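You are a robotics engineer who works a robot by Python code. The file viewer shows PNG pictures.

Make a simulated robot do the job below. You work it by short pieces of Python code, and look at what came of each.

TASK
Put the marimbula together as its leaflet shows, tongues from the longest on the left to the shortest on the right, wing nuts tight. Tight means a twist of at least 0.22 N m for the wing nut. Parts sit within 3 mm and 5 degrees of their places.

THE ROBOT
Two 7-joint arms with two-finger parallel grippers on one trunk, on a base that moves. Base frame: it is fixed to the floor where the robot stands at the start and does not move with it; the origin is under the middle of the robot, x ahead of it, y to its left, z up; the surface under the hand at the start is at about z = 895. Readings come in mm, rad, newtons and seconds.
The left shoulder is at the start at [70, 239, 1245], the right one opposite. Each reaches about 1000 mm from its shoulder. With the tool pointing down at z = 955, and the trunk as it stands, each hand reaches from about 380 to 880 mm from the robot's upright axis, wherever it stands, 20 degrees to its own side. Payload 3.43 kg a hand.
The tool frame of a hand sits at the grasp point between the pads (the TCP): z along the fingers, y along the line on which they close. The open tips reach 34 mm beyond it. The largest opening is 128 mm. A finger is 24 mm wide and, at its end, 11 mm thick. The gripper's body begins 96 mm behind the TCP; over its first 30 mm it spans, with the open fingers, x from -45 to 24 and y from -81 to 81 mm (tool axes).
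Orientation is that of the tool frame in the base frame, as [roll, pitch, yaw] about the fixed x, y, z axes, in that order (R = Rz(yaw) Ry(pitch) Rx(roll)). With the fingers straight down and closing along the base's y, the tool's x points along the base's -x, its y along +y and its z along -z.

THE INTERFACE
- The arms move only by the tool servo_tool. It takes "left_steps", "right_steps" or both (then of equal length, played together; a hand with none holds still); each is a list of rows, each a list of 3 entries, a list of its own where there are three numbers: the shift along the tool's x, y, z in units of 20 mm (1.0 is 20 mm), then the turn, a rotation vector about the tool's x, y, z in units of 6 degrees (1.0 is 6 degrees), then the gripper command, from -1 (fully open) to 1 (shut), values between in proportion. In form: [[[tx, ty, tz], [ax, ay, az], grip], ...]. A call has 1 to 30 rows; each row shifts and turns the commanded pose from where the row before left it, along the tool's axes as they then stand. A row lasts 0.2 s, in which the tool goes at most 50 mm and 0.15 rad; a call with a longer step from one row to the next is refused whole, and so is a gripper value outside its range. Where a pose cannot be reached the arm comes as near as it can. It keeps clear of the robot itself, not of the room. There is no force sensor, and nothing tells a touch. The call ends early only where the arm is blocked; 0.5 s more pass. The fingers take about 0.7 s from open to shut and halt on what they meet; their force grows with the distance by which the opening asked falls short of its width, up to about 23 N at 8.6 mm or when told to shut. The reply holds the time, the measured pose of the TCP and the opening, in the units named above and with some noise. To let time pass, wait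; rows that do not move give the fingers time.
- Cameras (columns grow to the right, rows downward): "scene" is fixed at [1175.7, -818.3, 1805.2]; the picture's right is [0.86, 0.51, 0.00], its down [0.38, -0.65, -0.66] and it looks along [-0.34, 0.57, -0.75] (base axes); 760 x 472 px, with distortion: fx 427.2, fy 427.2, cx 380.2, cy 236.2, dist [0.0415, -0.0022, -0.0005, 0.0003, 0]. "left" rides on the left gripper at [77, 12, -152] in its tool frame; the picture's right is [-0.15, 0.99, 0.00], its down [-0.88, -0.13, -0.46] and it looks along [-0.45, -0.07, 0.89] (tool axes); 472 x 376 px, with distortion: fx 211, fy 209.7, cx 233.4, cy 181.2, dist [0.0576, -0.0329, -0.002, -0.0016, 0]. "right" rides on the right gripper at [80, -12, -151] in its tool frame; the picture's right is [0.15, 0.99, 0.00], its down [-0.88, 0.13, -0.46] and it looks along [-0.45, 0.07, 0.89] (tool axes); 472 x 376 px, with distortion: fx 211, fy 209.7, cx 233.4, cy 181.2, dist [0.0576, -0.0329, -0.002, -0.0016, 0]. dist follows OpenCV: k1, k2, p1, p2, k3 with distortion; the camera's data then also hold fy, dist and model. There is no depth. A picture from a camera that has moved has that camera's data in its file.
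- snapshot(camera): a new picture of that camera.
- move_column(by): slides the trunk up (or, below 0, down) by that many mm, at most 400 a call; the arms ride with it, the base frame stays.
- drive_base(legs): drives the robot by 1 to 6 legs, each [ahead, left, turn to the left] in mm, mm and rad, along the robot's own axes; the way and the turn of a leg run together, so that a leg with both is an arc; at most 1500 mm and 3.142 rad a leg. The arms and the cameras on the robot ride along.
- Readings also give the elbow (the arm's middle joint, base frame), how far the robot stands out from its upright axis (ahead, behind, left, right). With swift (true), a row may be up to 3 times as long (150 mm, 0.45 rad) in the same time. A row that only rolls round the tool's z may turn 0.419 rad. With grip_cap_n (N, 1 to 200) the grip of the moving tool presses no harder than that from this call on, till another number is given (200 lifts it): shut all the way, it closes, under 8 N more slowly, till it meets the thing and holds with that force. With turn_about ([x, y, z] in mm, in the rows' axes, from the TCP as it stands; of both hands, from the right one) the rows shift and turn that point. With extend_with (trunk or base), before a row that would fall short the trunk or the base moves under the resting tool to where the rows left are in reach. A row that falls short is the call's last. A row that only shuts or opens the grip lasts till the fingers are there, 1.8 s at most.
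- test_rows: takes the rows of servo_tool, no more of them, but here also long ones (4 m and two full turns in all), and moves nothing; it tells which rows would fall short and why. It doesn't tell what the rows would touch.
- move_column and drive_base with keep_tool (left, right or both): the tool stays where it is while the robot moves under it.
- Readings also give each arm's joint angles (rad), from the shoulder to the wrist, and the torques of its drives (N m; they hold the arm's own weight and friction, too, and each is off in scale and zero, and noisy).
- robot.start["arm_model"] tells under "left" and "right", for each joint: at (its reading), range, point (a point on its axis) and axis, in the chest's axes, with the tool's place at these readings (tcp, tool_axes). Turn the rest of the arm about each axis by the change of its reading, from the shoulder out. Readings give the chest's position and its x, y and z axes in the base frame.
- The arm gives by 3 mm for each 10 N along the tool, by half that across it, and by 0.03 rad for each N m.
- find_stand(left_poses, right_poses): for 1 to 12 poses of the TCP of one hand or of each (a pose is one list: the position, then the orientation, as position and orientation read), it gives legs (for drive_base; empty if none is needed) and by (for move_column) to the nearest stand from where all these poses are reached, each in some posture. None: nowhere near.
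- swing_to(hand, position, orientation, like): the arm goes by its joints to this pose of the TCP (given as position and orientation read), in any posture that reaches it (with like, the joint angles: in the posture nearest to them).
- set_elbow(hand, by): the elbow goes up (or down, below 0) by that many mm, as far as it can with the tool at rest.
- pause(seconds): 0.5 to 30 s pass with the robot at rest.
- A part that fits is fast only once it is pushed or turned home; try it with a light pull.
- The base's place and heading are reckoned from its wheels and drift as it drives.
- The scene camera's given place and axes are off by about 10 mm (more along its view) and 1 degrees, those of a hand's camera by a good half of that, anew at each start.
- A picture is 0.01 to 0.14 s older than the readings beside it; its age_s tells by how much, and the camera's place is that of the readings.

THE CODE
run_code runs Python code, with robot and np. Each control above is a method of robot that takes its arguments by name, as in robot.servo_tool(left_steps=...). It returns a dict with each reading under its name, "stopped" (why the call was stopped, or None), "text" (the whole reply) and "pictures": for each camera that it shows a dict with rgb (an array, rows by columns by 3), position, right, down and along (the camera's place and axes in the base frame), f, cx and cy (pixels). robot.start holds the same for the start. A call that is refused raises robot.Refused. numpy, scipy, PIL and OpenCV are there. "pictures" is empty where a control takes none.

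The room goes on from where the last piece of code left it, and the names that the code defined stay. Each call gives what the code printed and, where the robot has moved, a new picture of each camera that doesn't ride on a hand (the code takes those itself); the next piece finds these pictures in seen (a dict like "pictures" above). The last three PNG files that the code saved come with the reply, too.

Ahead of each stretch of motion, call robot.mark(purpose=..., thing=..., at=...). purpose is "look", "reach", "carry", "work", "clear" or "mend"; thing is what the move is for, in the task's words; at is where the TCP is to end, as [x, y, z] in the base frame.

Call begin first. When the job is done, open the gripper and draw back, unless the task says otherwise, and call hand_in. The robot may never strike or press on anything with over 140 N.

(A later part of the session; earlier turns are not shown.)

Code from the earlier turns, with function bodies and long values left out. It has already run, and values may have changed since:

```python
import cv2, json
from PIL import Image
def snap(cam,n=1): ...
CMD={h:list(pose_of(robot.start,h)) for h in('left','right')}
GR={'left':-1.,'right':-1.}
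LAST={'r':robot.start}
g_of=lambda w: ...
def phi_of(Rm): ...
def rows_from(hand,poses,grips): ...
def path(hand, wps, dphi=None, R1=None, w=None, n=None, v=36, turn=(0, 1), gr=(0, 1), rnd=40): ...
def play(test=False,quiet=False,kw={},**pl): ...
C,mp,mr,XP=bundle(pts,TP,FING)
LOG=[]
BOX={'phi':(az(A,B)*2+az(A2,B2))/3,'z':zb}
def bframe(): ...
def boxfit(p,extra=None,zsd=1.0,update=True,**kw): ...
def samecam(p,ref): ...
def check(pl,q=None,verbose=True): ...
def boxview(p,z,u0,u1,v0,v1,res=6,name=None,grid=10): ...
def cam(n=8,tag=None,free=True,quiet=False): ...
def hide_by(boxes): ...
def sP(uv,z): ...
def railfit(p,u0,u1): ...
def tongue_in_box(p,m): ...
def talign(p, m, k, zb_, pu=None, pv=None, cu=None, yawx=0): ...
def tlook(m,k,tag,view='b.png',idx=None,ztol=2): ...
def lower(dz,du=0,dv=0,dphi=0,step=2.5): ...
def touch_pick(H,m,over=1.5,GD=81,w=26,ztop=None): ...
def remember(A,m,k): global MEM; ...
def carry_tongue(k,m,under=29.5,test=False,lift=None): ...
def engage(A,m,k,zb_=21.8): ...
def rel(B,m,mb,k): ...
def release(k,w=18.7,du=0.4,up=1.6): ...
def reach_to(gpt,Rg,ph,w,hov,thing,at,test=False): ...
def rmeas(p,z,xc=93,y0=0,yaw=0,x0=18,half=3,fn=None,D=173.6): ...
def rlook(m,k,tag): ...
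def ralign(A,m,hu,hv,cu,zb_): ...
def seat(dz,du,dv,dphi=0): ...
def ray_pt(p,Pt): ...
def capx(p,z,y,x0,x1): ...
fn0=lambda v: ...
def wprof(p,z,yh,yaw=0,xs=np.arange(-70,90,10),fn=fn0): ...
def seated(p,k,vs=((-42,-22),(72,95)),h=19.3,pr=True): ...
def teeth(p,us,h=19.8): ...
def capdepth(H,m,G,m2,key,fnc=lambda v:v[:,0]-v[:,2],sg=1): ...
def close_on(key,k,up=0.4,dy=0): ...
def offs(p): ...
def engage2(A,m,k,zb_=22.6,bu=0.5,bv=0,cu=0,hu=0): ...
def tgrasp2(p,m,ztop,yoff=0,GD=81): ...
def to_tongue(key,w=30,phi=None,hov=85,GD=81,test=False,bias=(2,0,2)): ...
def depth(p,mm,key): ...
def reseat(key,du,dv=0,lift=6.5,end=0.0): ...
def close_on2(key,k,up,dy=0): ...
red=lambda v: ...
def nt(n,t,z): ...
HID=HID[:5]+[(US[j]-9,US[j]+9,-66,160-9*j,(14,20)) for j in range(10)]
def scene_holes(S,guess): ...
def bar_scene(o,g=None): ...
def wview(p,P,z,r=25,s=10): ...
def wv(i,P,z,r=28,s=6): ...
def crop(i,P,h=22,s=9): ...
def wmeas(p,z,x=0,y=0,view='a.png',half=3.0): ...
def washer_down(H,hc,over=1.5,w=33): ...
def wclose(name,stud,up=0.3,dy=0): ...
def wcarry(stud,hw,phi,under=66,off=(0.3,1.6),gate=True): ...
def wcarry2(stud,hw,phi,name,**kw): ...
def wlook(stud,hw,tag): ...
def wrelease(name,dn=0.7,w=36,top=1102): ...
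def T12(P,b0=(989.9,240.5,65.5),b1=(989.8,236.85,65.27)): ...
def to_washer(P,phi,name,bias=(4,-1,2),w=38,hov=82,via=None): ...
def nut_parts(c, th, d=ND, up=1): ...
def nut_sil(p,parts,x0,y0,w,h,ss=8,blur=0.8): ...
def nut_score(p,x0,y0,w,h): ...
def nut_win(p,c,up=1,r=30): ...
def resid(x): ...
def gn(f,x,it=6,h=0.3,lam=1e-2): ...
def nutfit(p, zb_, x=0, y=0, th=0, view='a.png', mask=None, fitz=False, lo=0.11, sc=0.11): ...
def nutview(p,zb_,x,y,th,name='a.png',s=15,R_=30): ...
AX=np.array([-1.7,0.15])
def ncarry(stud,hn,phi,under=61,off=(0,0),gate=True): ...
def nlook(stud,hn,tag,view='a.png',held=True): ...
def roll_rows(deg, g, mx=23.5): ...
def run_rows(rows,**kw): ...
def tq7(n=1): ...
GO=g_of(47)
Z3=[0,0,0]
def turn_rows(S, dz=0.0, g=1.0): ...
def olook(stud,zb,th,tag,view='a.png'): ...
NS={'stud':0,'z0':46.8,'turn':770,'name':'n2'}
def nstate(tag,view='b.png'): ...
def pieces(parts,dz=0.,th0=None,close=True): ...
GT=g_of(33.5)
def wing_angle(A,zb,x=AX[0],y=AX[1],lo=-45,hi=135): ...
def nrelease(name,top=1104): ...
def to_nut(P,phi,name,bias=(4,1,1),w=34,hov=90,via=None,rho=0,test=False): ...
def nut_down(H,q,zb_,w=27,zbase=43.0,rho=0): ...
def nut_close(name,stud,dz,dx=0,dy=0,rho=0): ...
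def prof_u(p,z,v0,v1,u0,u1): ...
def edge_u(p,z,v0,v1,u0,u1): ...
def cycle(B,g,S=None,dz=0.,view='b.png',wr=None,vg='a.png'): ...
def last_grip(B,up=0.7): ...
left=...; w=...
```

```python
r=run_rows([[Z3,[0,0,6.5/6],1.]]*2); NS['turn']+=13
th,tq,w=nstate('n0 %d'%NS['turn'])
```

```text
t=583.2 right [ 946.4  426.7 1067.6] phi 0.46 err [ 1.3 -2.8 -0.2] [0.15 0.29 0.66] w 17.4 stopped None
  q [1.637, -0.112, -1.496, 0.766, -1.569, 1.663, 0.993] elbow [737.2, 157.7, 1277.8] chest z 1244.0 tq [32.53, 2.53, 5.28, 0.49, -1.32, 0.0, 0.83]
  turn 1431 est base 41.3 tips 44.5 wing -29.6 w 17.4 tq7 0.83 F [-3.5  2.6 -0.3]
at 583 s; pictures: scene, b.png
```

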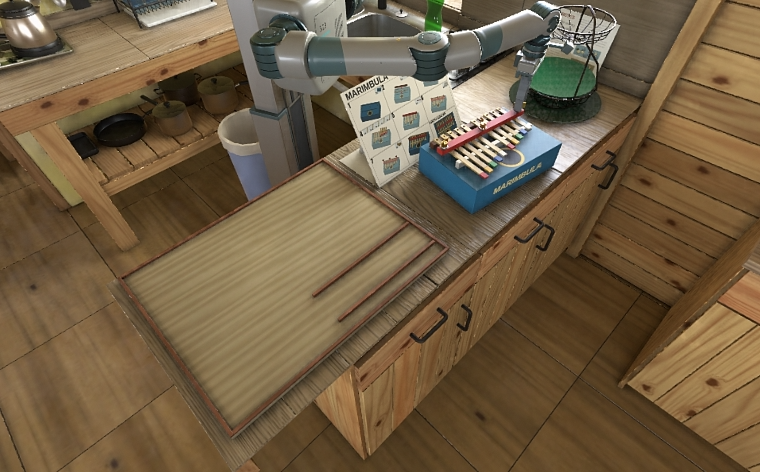

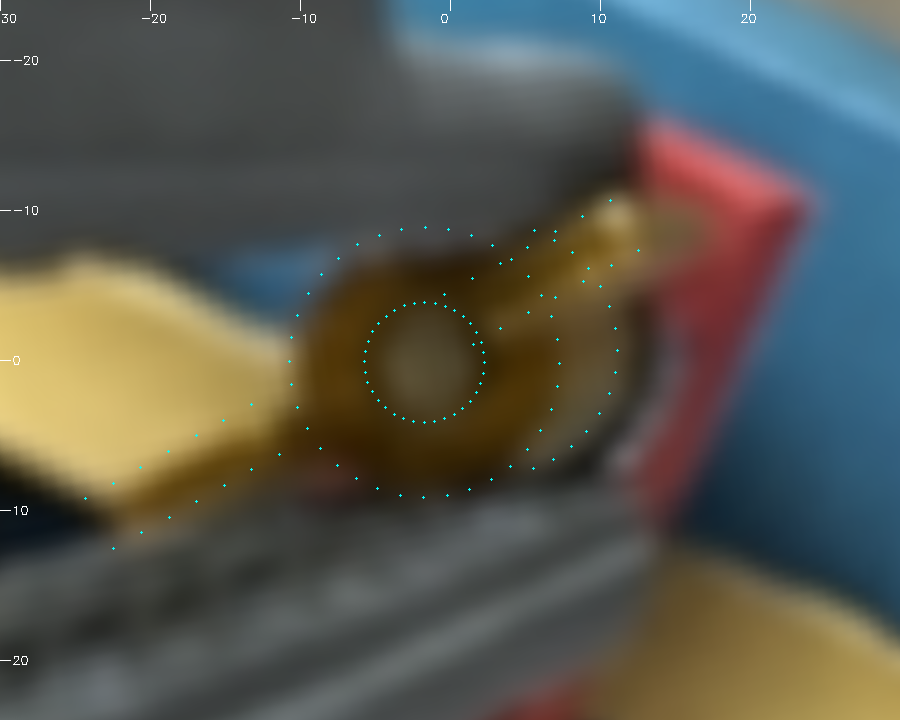

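```python
CR_=[CMD['right'][0].copy(),CMD['right'][1].copy()]; print(CR_[0])
def hop(name_from,name_to,target,phi,top=1098):
    p0,R0_=CMD['right']
    robot.mark(purpose='clear',thing=name_from,at=[float(x) for x in np.r_[p0[:2],top]])
    r=run_rows([[Z3,Z3,GO]]+rows_from('right',[(np.r_[p0[:2],z],R0_) for z in (p0[2]+8,p0[2]+21,top)],[GO]*3))
    Rw=cam(12,tag=name_from+' released',quiet=True)
    pl=path('right',[np.r_[target[:2],top+3],target],dphi=phi-phi_of(R0_),v=24,turn=(0,0.85),rnd=12); tr,mg=check(pl)
    if mg<0.08: print('not moved'); return None
    robot.mark(purpose='reach',thing=name_to,at=[float(x) for x in target])
    r=play(right=pl); return Rw
eu,ev=bframe()
Rw=hop('wing nut (right stud)','wing nut (middle stud)',CR_[0]-156*eu+[0.2,-1.9,0.3],105.5)
r_free=LAST['r']
O=olook(0,41.5,-20,'mid recheck open')
Image.fromarray(Rw['rgb']).resize((944,752),Image.LANCZOS).save('b.png')
```

```text
[ 945.07   429.494 1067.8  ]
t=584.7 right [ 946.5  426.8 1096.8] phi -0.86 err [ 1.4 -2.7 -1.2] [ 0.04  0.34 -0.66] w 47.5 stopped None
  q [1.679, -0.126, -1.482, 0.737, -1.552, 1.7, 1.002] elbow [732.7, 162.2, 1293.8] chest z 1244.0 tq [32.4, -0.57, 6.52, 1.57, -0.16, 0.29, -0.07]
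rows 17 end q [ 1.6   0.33 -1.45  1.49 -1.55  1.71 -0.55] margin J6 0.26 max step 0.13 elbow z 1258.0 1289.0
t=588.6 right [ 879.   281.8 1068.3] phi 104.79 err [-0.5 -4.4  0.2] [-0.13 -0.19 -0.71] w 47.5 stopped None
  q [1.604, 0.333, -1.454, 1.508, -1.552, 1.7, -0.531] elbow [751.2, -31.4, 1262.4] chest z 1242.9 tq [28.65, -0.81, 9.05, 0.84, -0.16, 0.12, 0.06]
pose err [-1.4 -4.4 -0.1] tilt [-0.13 -0.14]
box [989.21 232.92 984.56  65.07] {'back': (43, 0.01, 0.08), 'front': (21, 0.0, 0.09), 'left': (7, 0.01, 0.15), 'right': (23, -0.03, 0.06)}
stud in tool [ 1.22  2.58 41.95] tips above box 43.9 w 47.5
at 589 s; pictures: scene, a.png, b.png
```

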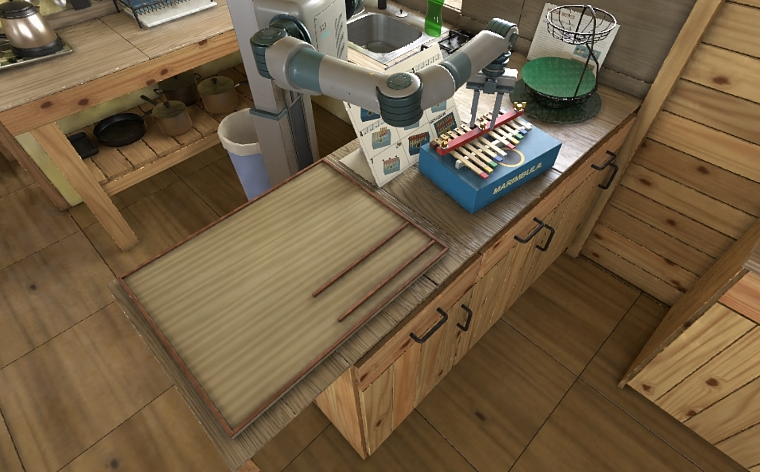

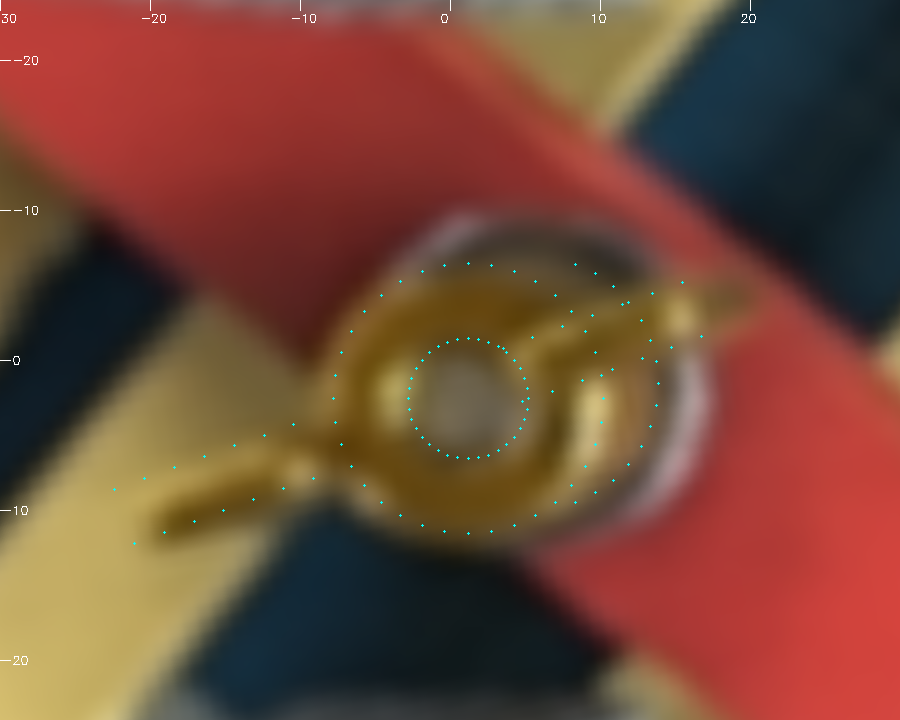

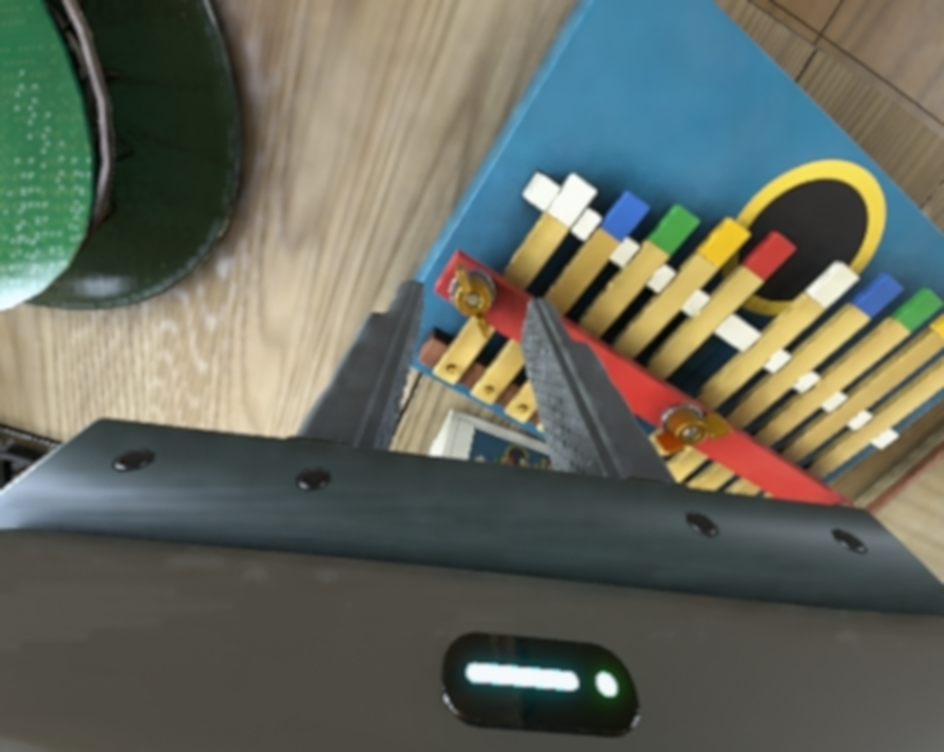

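```python
NS.update(stud=0,z0=46.8,turn=1472,name='mid')
dx,dy=O['st'][0]-AX[0]-0.3,O['st'][1]-AX[1]-0.2
robot.mark(purpose='work',thing='wing nut (middle stud)',at=[float(x) for x in CMD['right'][0]+CMD['right'][1]@[dx,dy,0]])
r=run_rows([[[dx/20,dy/20,0],Z3,g_of(36)],[Z3,Z3,g_of(26)],[Z3,Z3,1.],[Z3,[0,0,6/6],1.],[Z3,[0,0,6/6],1.]])
th,tq,w=nstate('mid check 1')
```

```text
t=590.5 right [ 881.9  286.2 1066.7] phi 93.22 err [ 1.  -3.1 -1.4] [-0.07  0.26 -0.28] w 16.5 stopped None
  q [1.604, 0.323, -1.454, 1.489, -1.55, 1.7, -0.337] elbow [754.8, -28.6, 1263.4] chest z 1242.9 tq [30.1, -0.06, 9.22, 0.83, -0.62, -0.09, 0.24]
  turn 1472 est base 41.7 tips 44.0 wing -26.8 w 16.5 tq7 0.24 F [-0.9  0.9 -1.8]
at 590 s; pictures: scene, b.png
```

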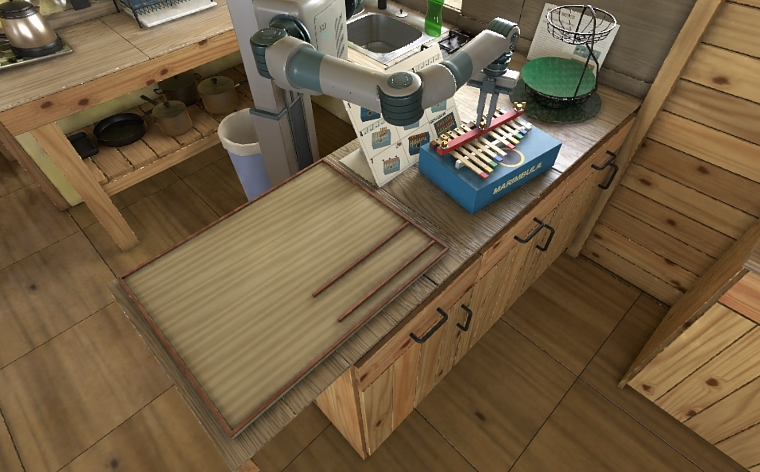

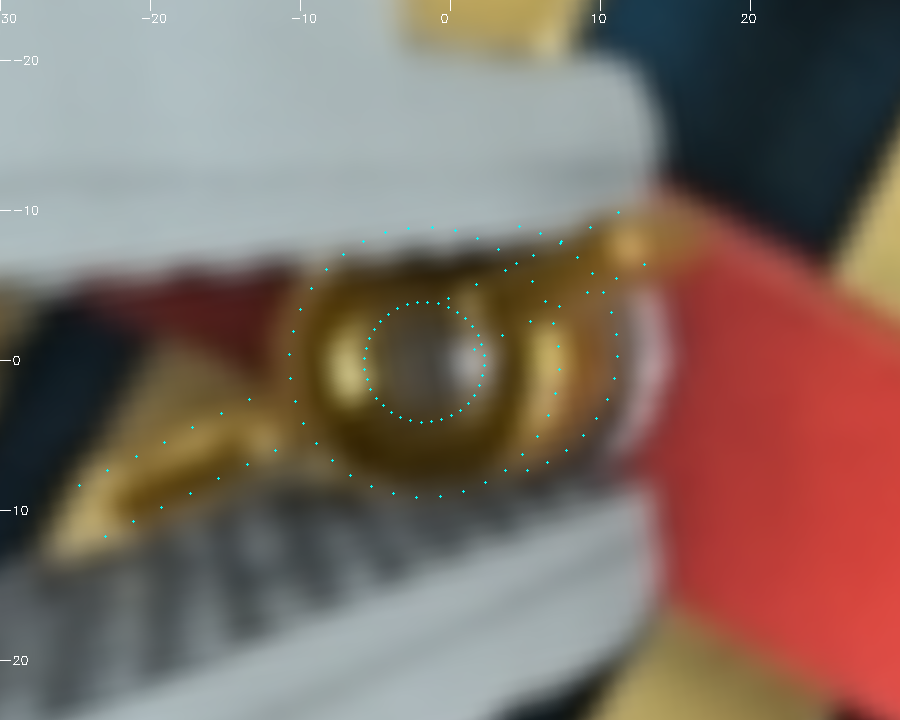

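```python
NS['turn']+=5
r=run_rows([[Z3,[0,0,6/6],1.]]*2); NS['turn']+=12
th,tq,w=nstate('mid check 2')
```

```text
t=591.3 right [ 882.   286.1 1066.7] phi 81.82 err [ 1.1 -3.2 -1.4] [-0.09  0.16  0.32] w 17.1 stopped None
  q [1.604, 0.325, -1.454, 1.487, -1.548, 1.7, -0.14] elbow [752.0, -27.7, 1260.8] chest z 1242.9 tq [30.11, 0.0, 9.23, 0.31, -0.7, -0.11, 0.46]
  turn 1489 est base 41.6 tips 43.7 wing -27.8 w 17.1 tq7 0.46 F [-2.1  0.7 -1.5]
at 591 s; pictures: scene, b.png
```

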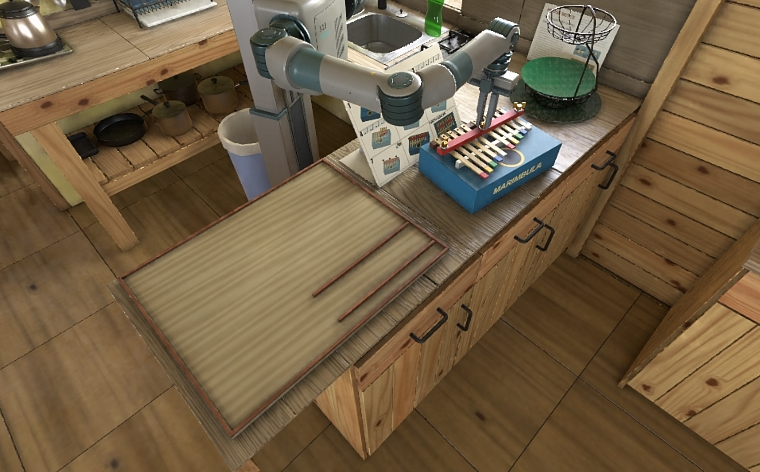

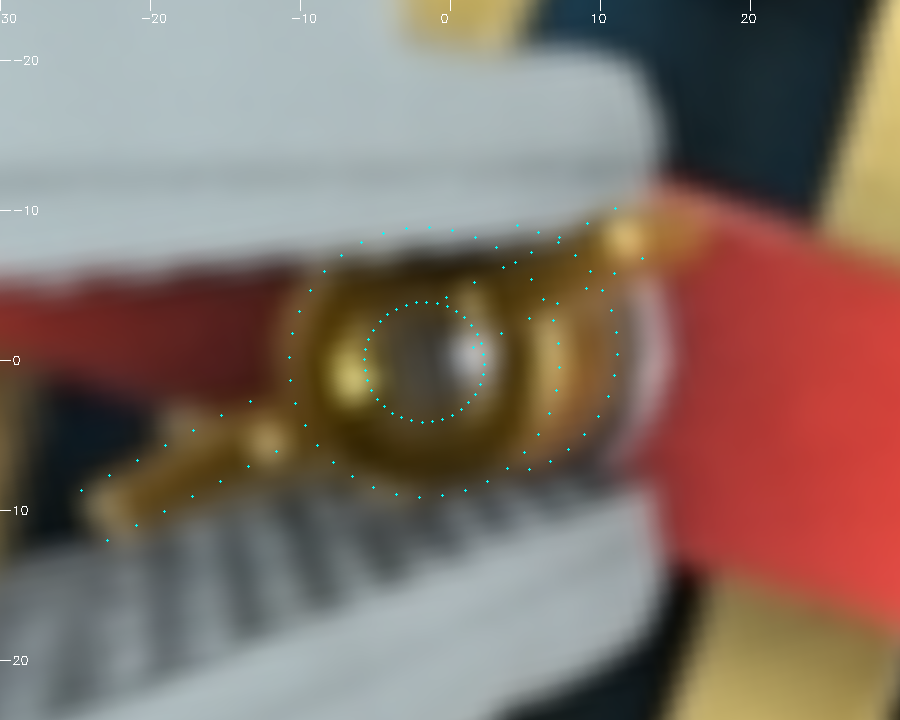

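```python
r=run_rows([[Z3,[0,0,6/6],1.]]); NS['turn']+=6
th,tq,w=nstate('mid check 3',view=None)
CM_=[CMD['right'][0].copy(),CMD['right'][1].copy()]
```

```text
t=591.9 right [ 882.   286.  1066.7] phi 75.97 err [ 1.1 -3.3 -1.4] [-0.06  0.23  0.47] w 17.1 stopped None
  q [1.604, 0.323, -1.454, 1.489, -1.548, 1.698, -0.037] elbow [752.0, -27.7, 1260.8] chest z 1242.9 tq [30.31, -1.36, 9.13, 0.25, -0.54, -0.23, 0.6]
  turn 1495 est base 41.6 tips 44.1 wing -28.3 w 17.1 tq7 0.60 F [-2.4 -1.2 -1.3]
at 592 s; pictures: scene
```

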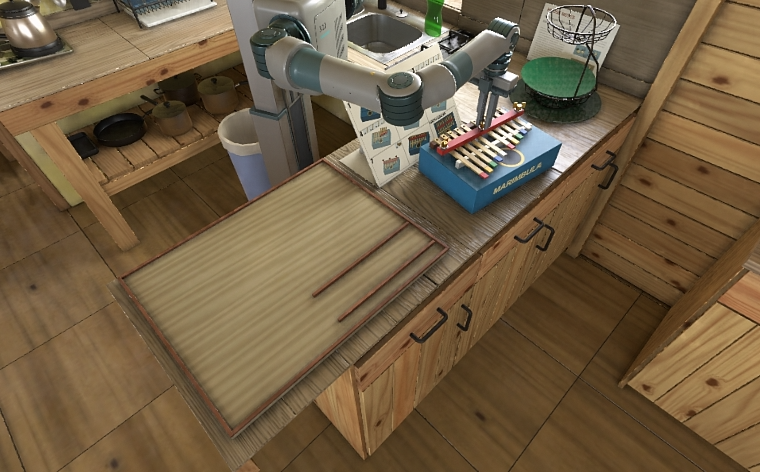

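```python
eu,ev=bframe()
Rw=hop('wing nut (middle stud)','wing nut (left stud)',CM_[0]-156*eu+[1.0,0,0.3],62.5)
r_free=LAST['r']
O=olook(-156,41.0,-20,'left recheck open')
```

```text
t=593.7 right [ 879.8  287.1 1099.5] phi 74.94 err [-1.1 -2.2  1.5] [-0.11  0.24 -0.56] w 47.1 stopped None
  q [1.646, 0.316, -1.433, 1.468, -1.513, 1.738, -0.024] elbow [751.6, -24.0, 1280.7] chest z 1242.9 tq [29.59, -0.94, 8.88, 0.66, -0.14, 0.22, -0.03]
rows 10 end q [ 1.59  0.68 -1.43  1.89 -1.5   1.71  0.25] margin J6 0.25 max step 0.07 elbow z 1254.0 1276.0
t=596.7 right [ 815.1  147.  1067.1] phi 62.05 err [-1.1 -0.8 -1.3] [-0.27 -0.15 -0.45] w 47.1 stopped None
  q [1.587, 0.681, -1.419, 1.911, -1.511, 1.721, 0.272] elbow [710.7, -173.0, 1253.2] chest z 1243.4 tq [24.44, -1.7, 9.31, 0.33, -0.22, 0.06, 0.03]
pose err [-1.4 -1.8 -1.4] tilt [-0.25 -0.18]
box [989.4  234.46 982.74  65.09] {'back': (22, 0.07, 0.25), 'front': (20, -0.0, 0.1), 'left': (13, -0.08, 0.08), 'ri': (13, -0.06, 0.08), 'ro': (7, -0.26, 0.06)}
stud in tool [-2.05  1.04 43.26] tips above box 44.8 w 47.1
at 597 s; pictures: scene, a.png
```

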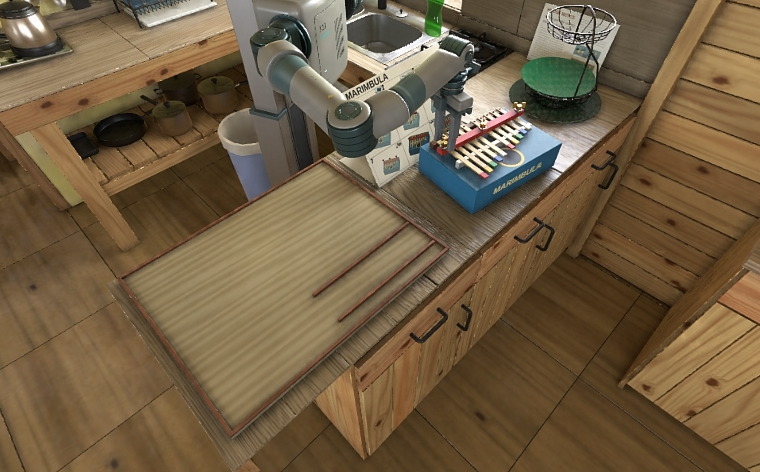

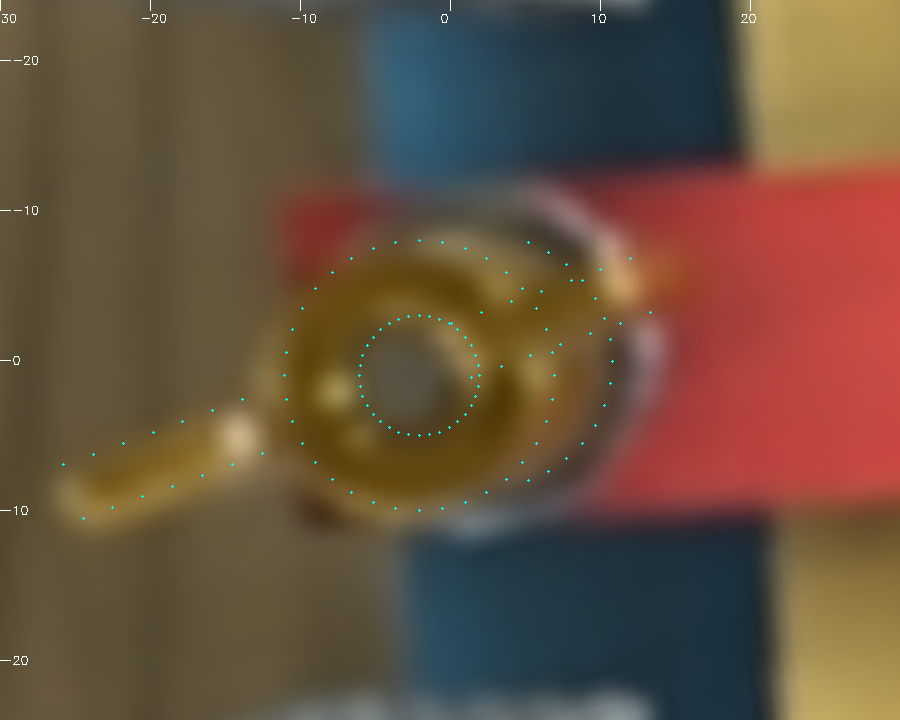

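```python
NS.update(stud=-156,z0=46.3,turn=1572,name='left')
dx,dy=-0.6,0.8
robot.mark(purpose='work',thing='wing nut (left stud)',at=[float(x) for x in CMD['right'][0]+CMD['right'][1]@[dx,dy,0]])
r=run_rows([[[dx/20,dy/20,0],Z3,g_of(32)],[Z3,Z3,1.],[Z3,[0,0,5/6],1.],[Z3,[0,0,5/6],1.]])
th,tq,w=nstate('left check 1')
```

```text
t=598.3 right [ 815.   145.8 1068.4] phi 53.00 err [-1.6 -1.1  0. ] [-0.28  0.1   0.5 ] w 17.7 stopped None
  q [1.585, 0.679, -1.419, 1.906, -1.51, 1.723, 0.426] elbow [710.7, -173.0, 1253.2] chest z 1243.4 tq [25.65, -0.2, 9.4, -0.01, -0.78, 0.03, 0.72]
  turn 1572 est base 40.8 tips 45.1 wing -29.3 w 17.7 tq7 0.72 F [-1.1  2.5 -1.6]
at 598 s; pictures: scene, b.png
```

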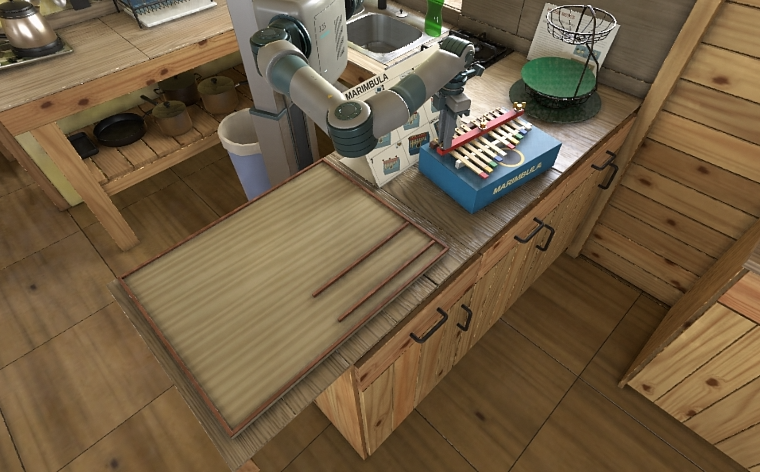

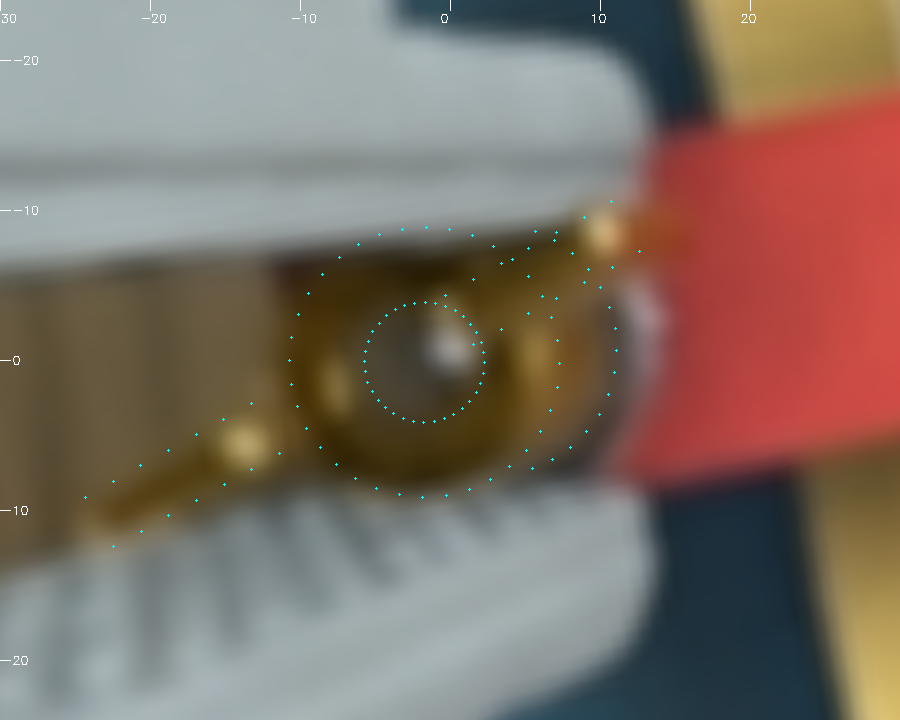

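```python
p0,R0_=CMD['right']; GR['right']=GO
for top in (1200,1180,1160,1145):
    pl=path('right',[np.r_[p0[:2],top]],w=128,gr=(0.3,1.0),v=30); tr,mg=check(pl)
    if mg>0.08: break
GR['right']=1.
if mg>0.08:
    robot.mark(purpose='clear',thing='marimbula',at=[float(x) for x in np.r_[p0[:2],top]])
    r=run_rows([[Z3,Z3,GO]]+rows_from('right',*pl))
    E=cam(24,tag='final'); boxfit(E,None,zsd=2,hide=hide_by(HID))
    Image.fromarray(E['rgb']).resize((1180,940),Image.LANCZOS).save('a.png')
    S=samecam(snap('scene',12),C['S']); Image.fromarray(S['rgb'][70:220,390:620]).resize((1380,900),Image.LANCZOS).save('b.png')
```

```text
rows 7 end q [ 1.78  0.63 -1.33  1.78 -1.32  1.88  0.41] margin J6 0.12 max step 0.04 elbow z 1257.0 1325.0
t=600.6 right [ 816.6  145.9 1198.1] phi 52.02 err [ 0.  -1.  -1.9] [-0.3   0.27 -0.48] w 127.9 stopped None
  q [1.901, 0.646, -1.508, 1.78, -1.251, 1.772, 0.387] elbow [693.7, -162.1, 1358.3] chest z 1241.4 tq [25.52, -3.54, 8.78, -1.0, -0.09, 0.32, 0.0]
pose err [-0.1 -1.  -1.6] tilt [-0.25  0.25]
box [988.38 234.45 983.12  65.06] {'back': (29, 0.07, 0.17), 'front': (22, 0.02, 0.07), 'left': (33, -0.07, 0.17), 'ri': (12, -0.26, 0.08), 'ro': (6, -0.17, 0.07)}
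at 601 s; pictures: scene, a.png, b.png
```

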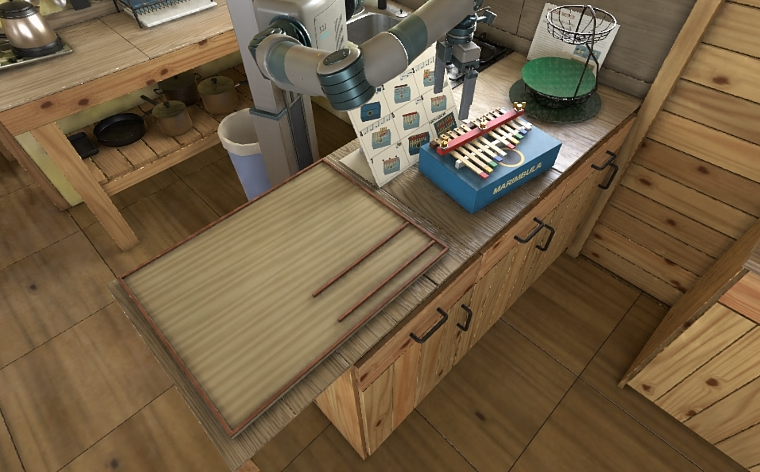

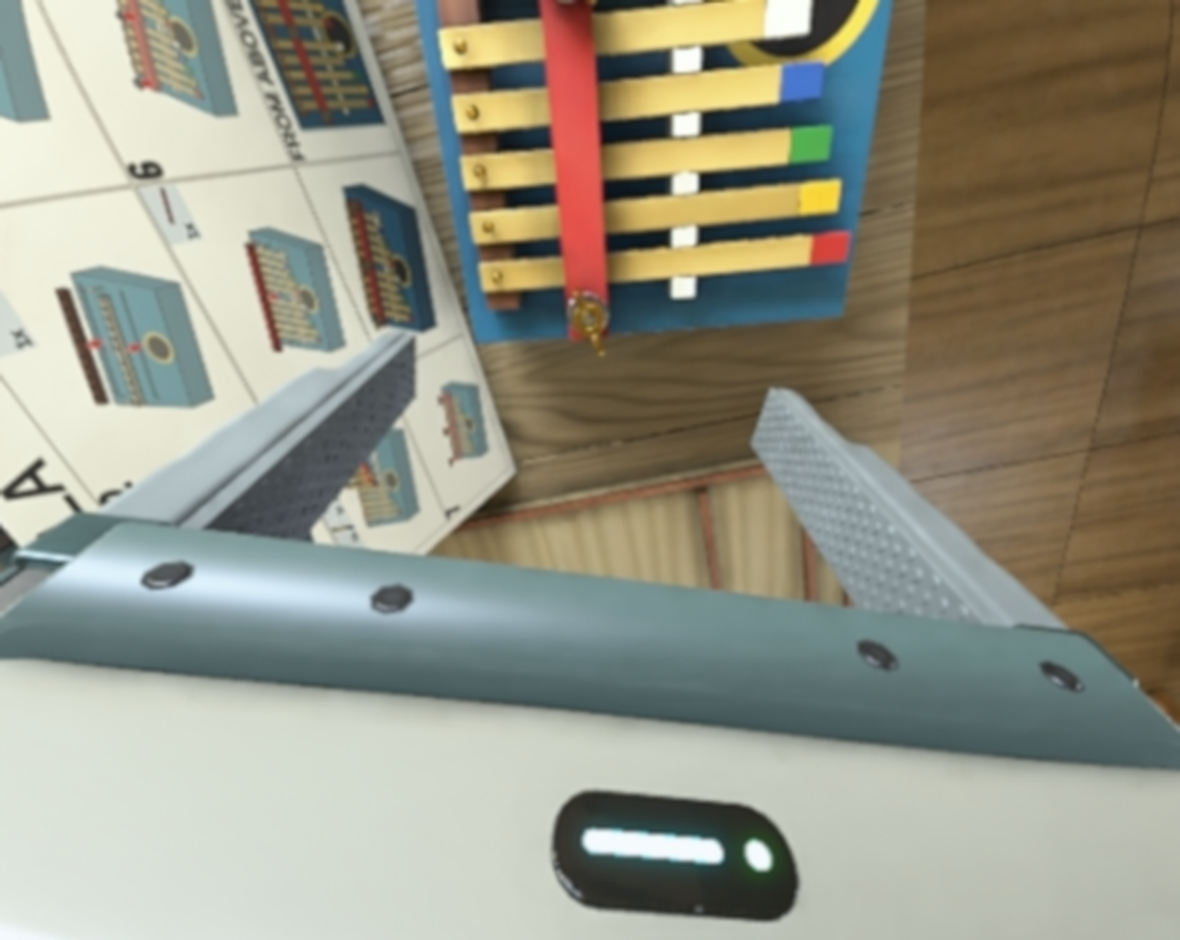

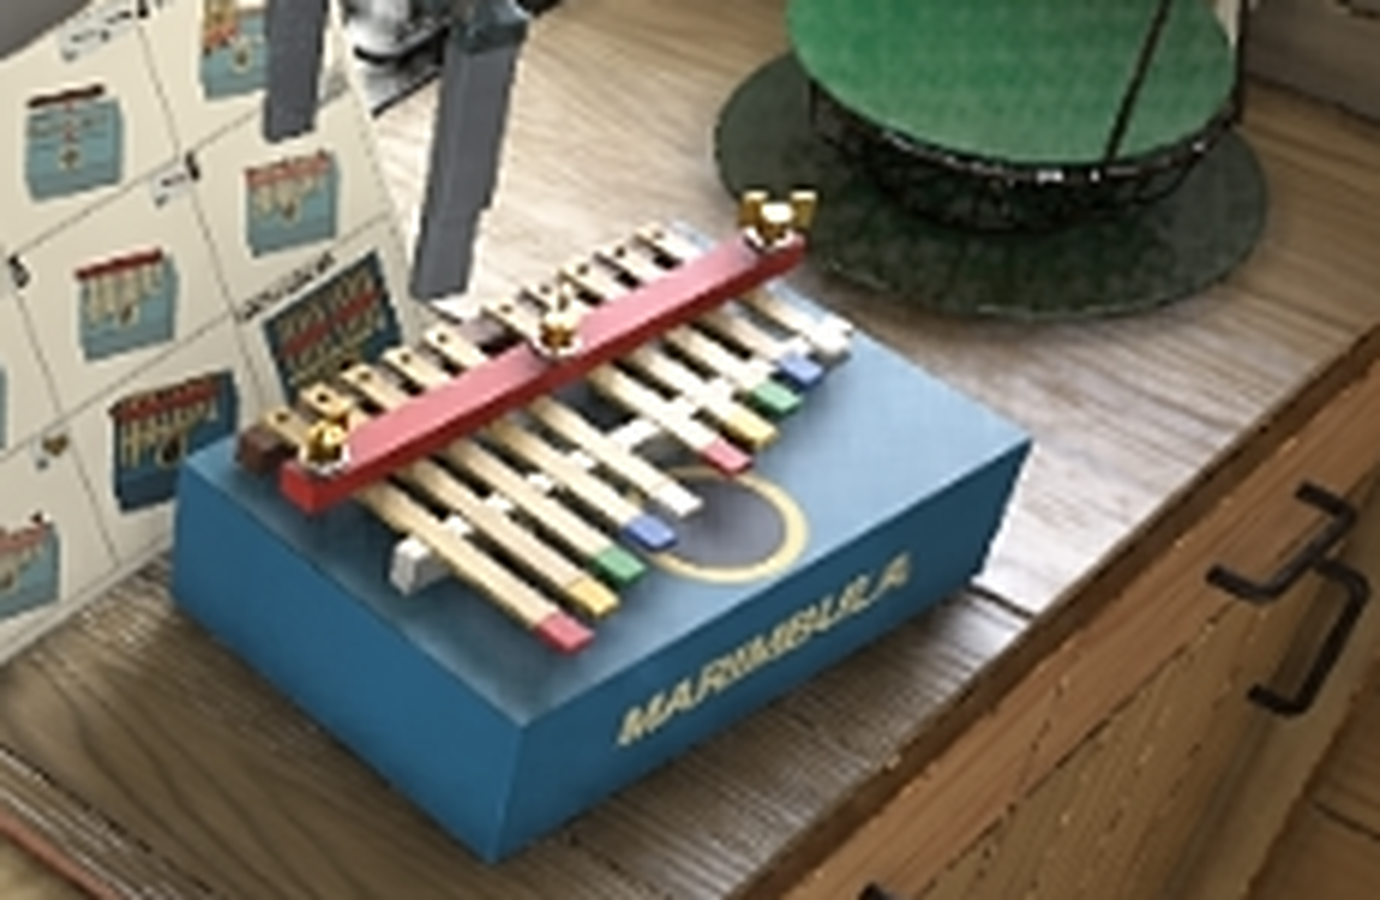

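```python
keep=dict(BOX); ims=[]
for l,(u0,u1) in ((E,(-185,5)),([x for x in LOG if x['tag']=='wing nut (middle stud) released'][-1],(-5,185))):
    boxfit(l,None,zsd=2,hide=hide_by(HID)); res=4
    im=boxview(l,BOX['z']+19,u0,u1,-85,175,res=res,grid=20)
    for a,b,c,d,h in HID[5:15]:
        cv2.rectangle(im,(int((a-u0)*res),int((c+85)*res)),(int((b-u0)*res),int((d+85)*res)),(255,0,255),1)
    ims.append(im)
BOX.update(keep)
Image.fromarray(np.hstack(ims)).save('a.png')
s0=robot.start['pictures']['scene']['rgb']; Image.fromarray(np.vstack([s0,S['rgb']])).save('b.png')
```

```text
box [988.38 234.45 983.12  65.06] {'back': (29, 0.07, 0.17), 'front': (22, 0.01, 0.07), 'left': (33, -0.07, 0.17), 'ri': (12, -0.26, 0.09), 'ro': (6, -0.17, 0.07)}
box [987.64 233.08 983.4   65.06] {'back': (27, 0.01, 0.05), 'front': (35, 0.02, 0.1), 'right': (6, 0.25, 0.03), 'ri': (26, -0.05, 0.11), 'ro': (22, 0.02, 0.1)}
at 601 s; pictures: a.png, b.png
```

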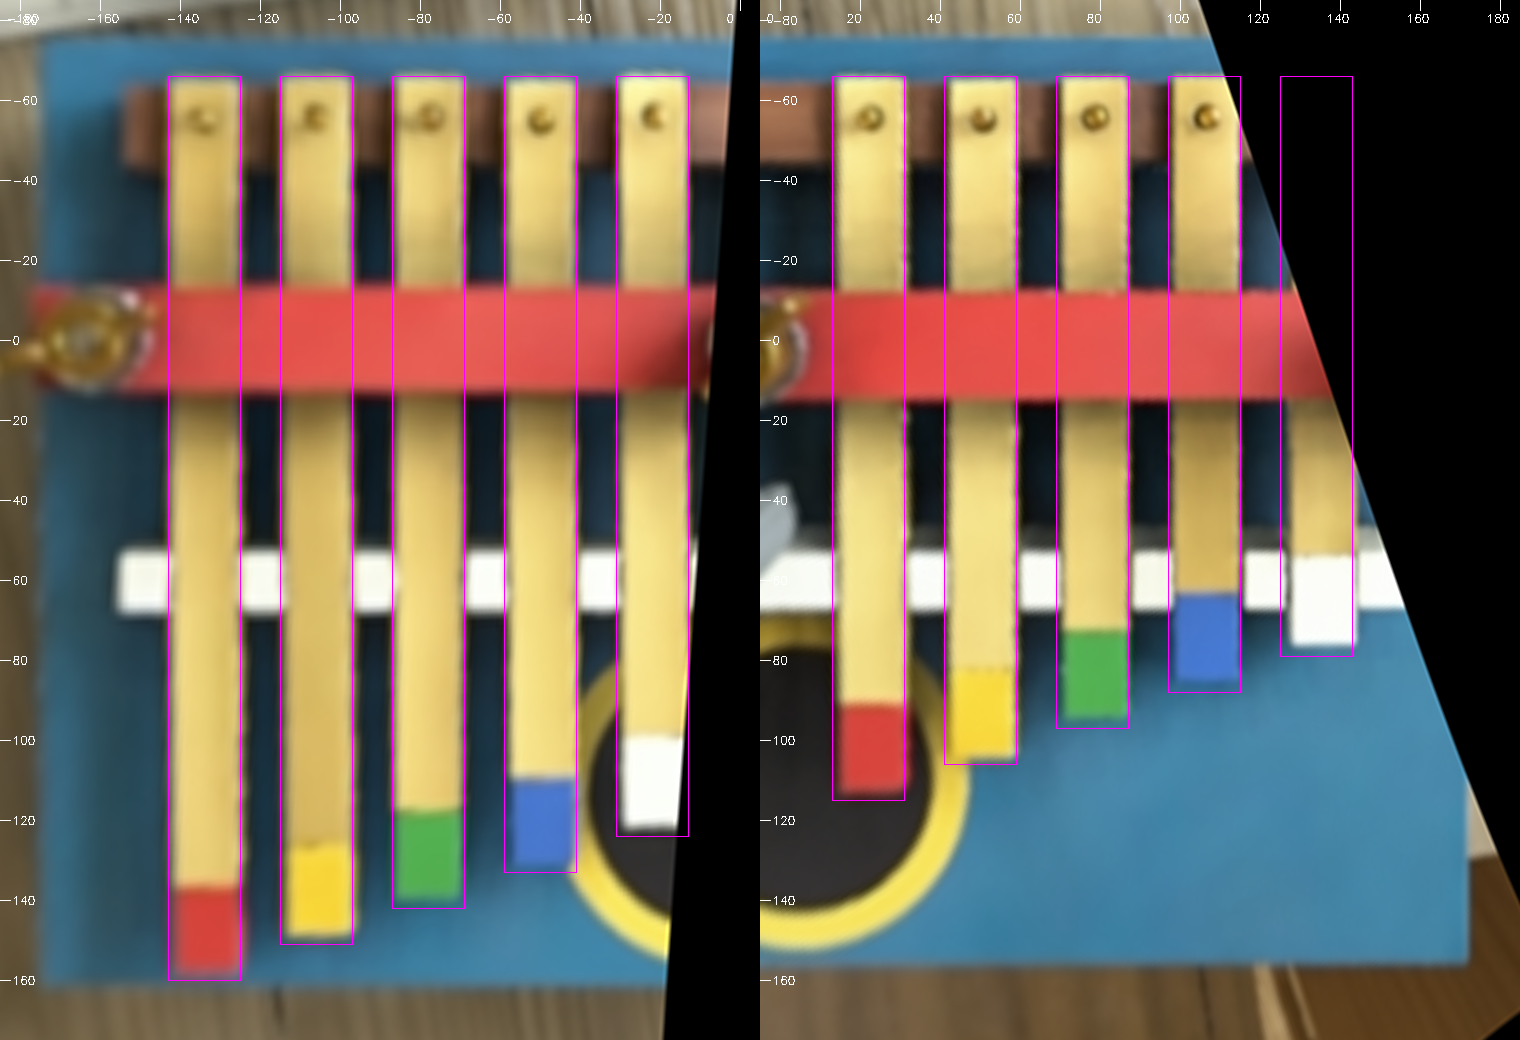

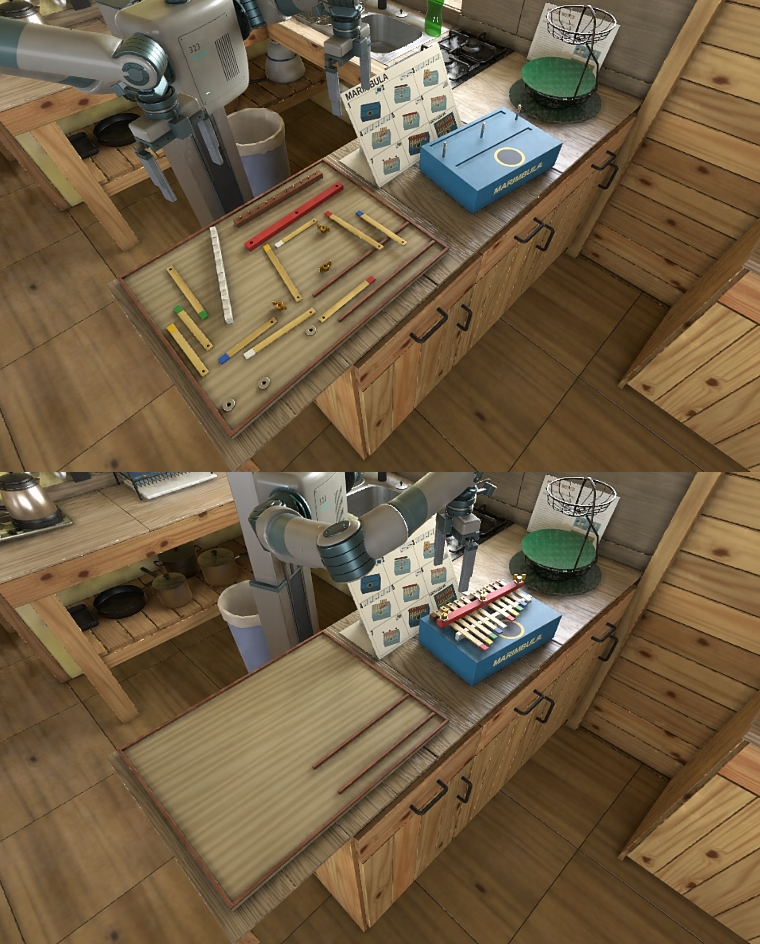

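Request:
hand_in()

```text
Handed in.
```

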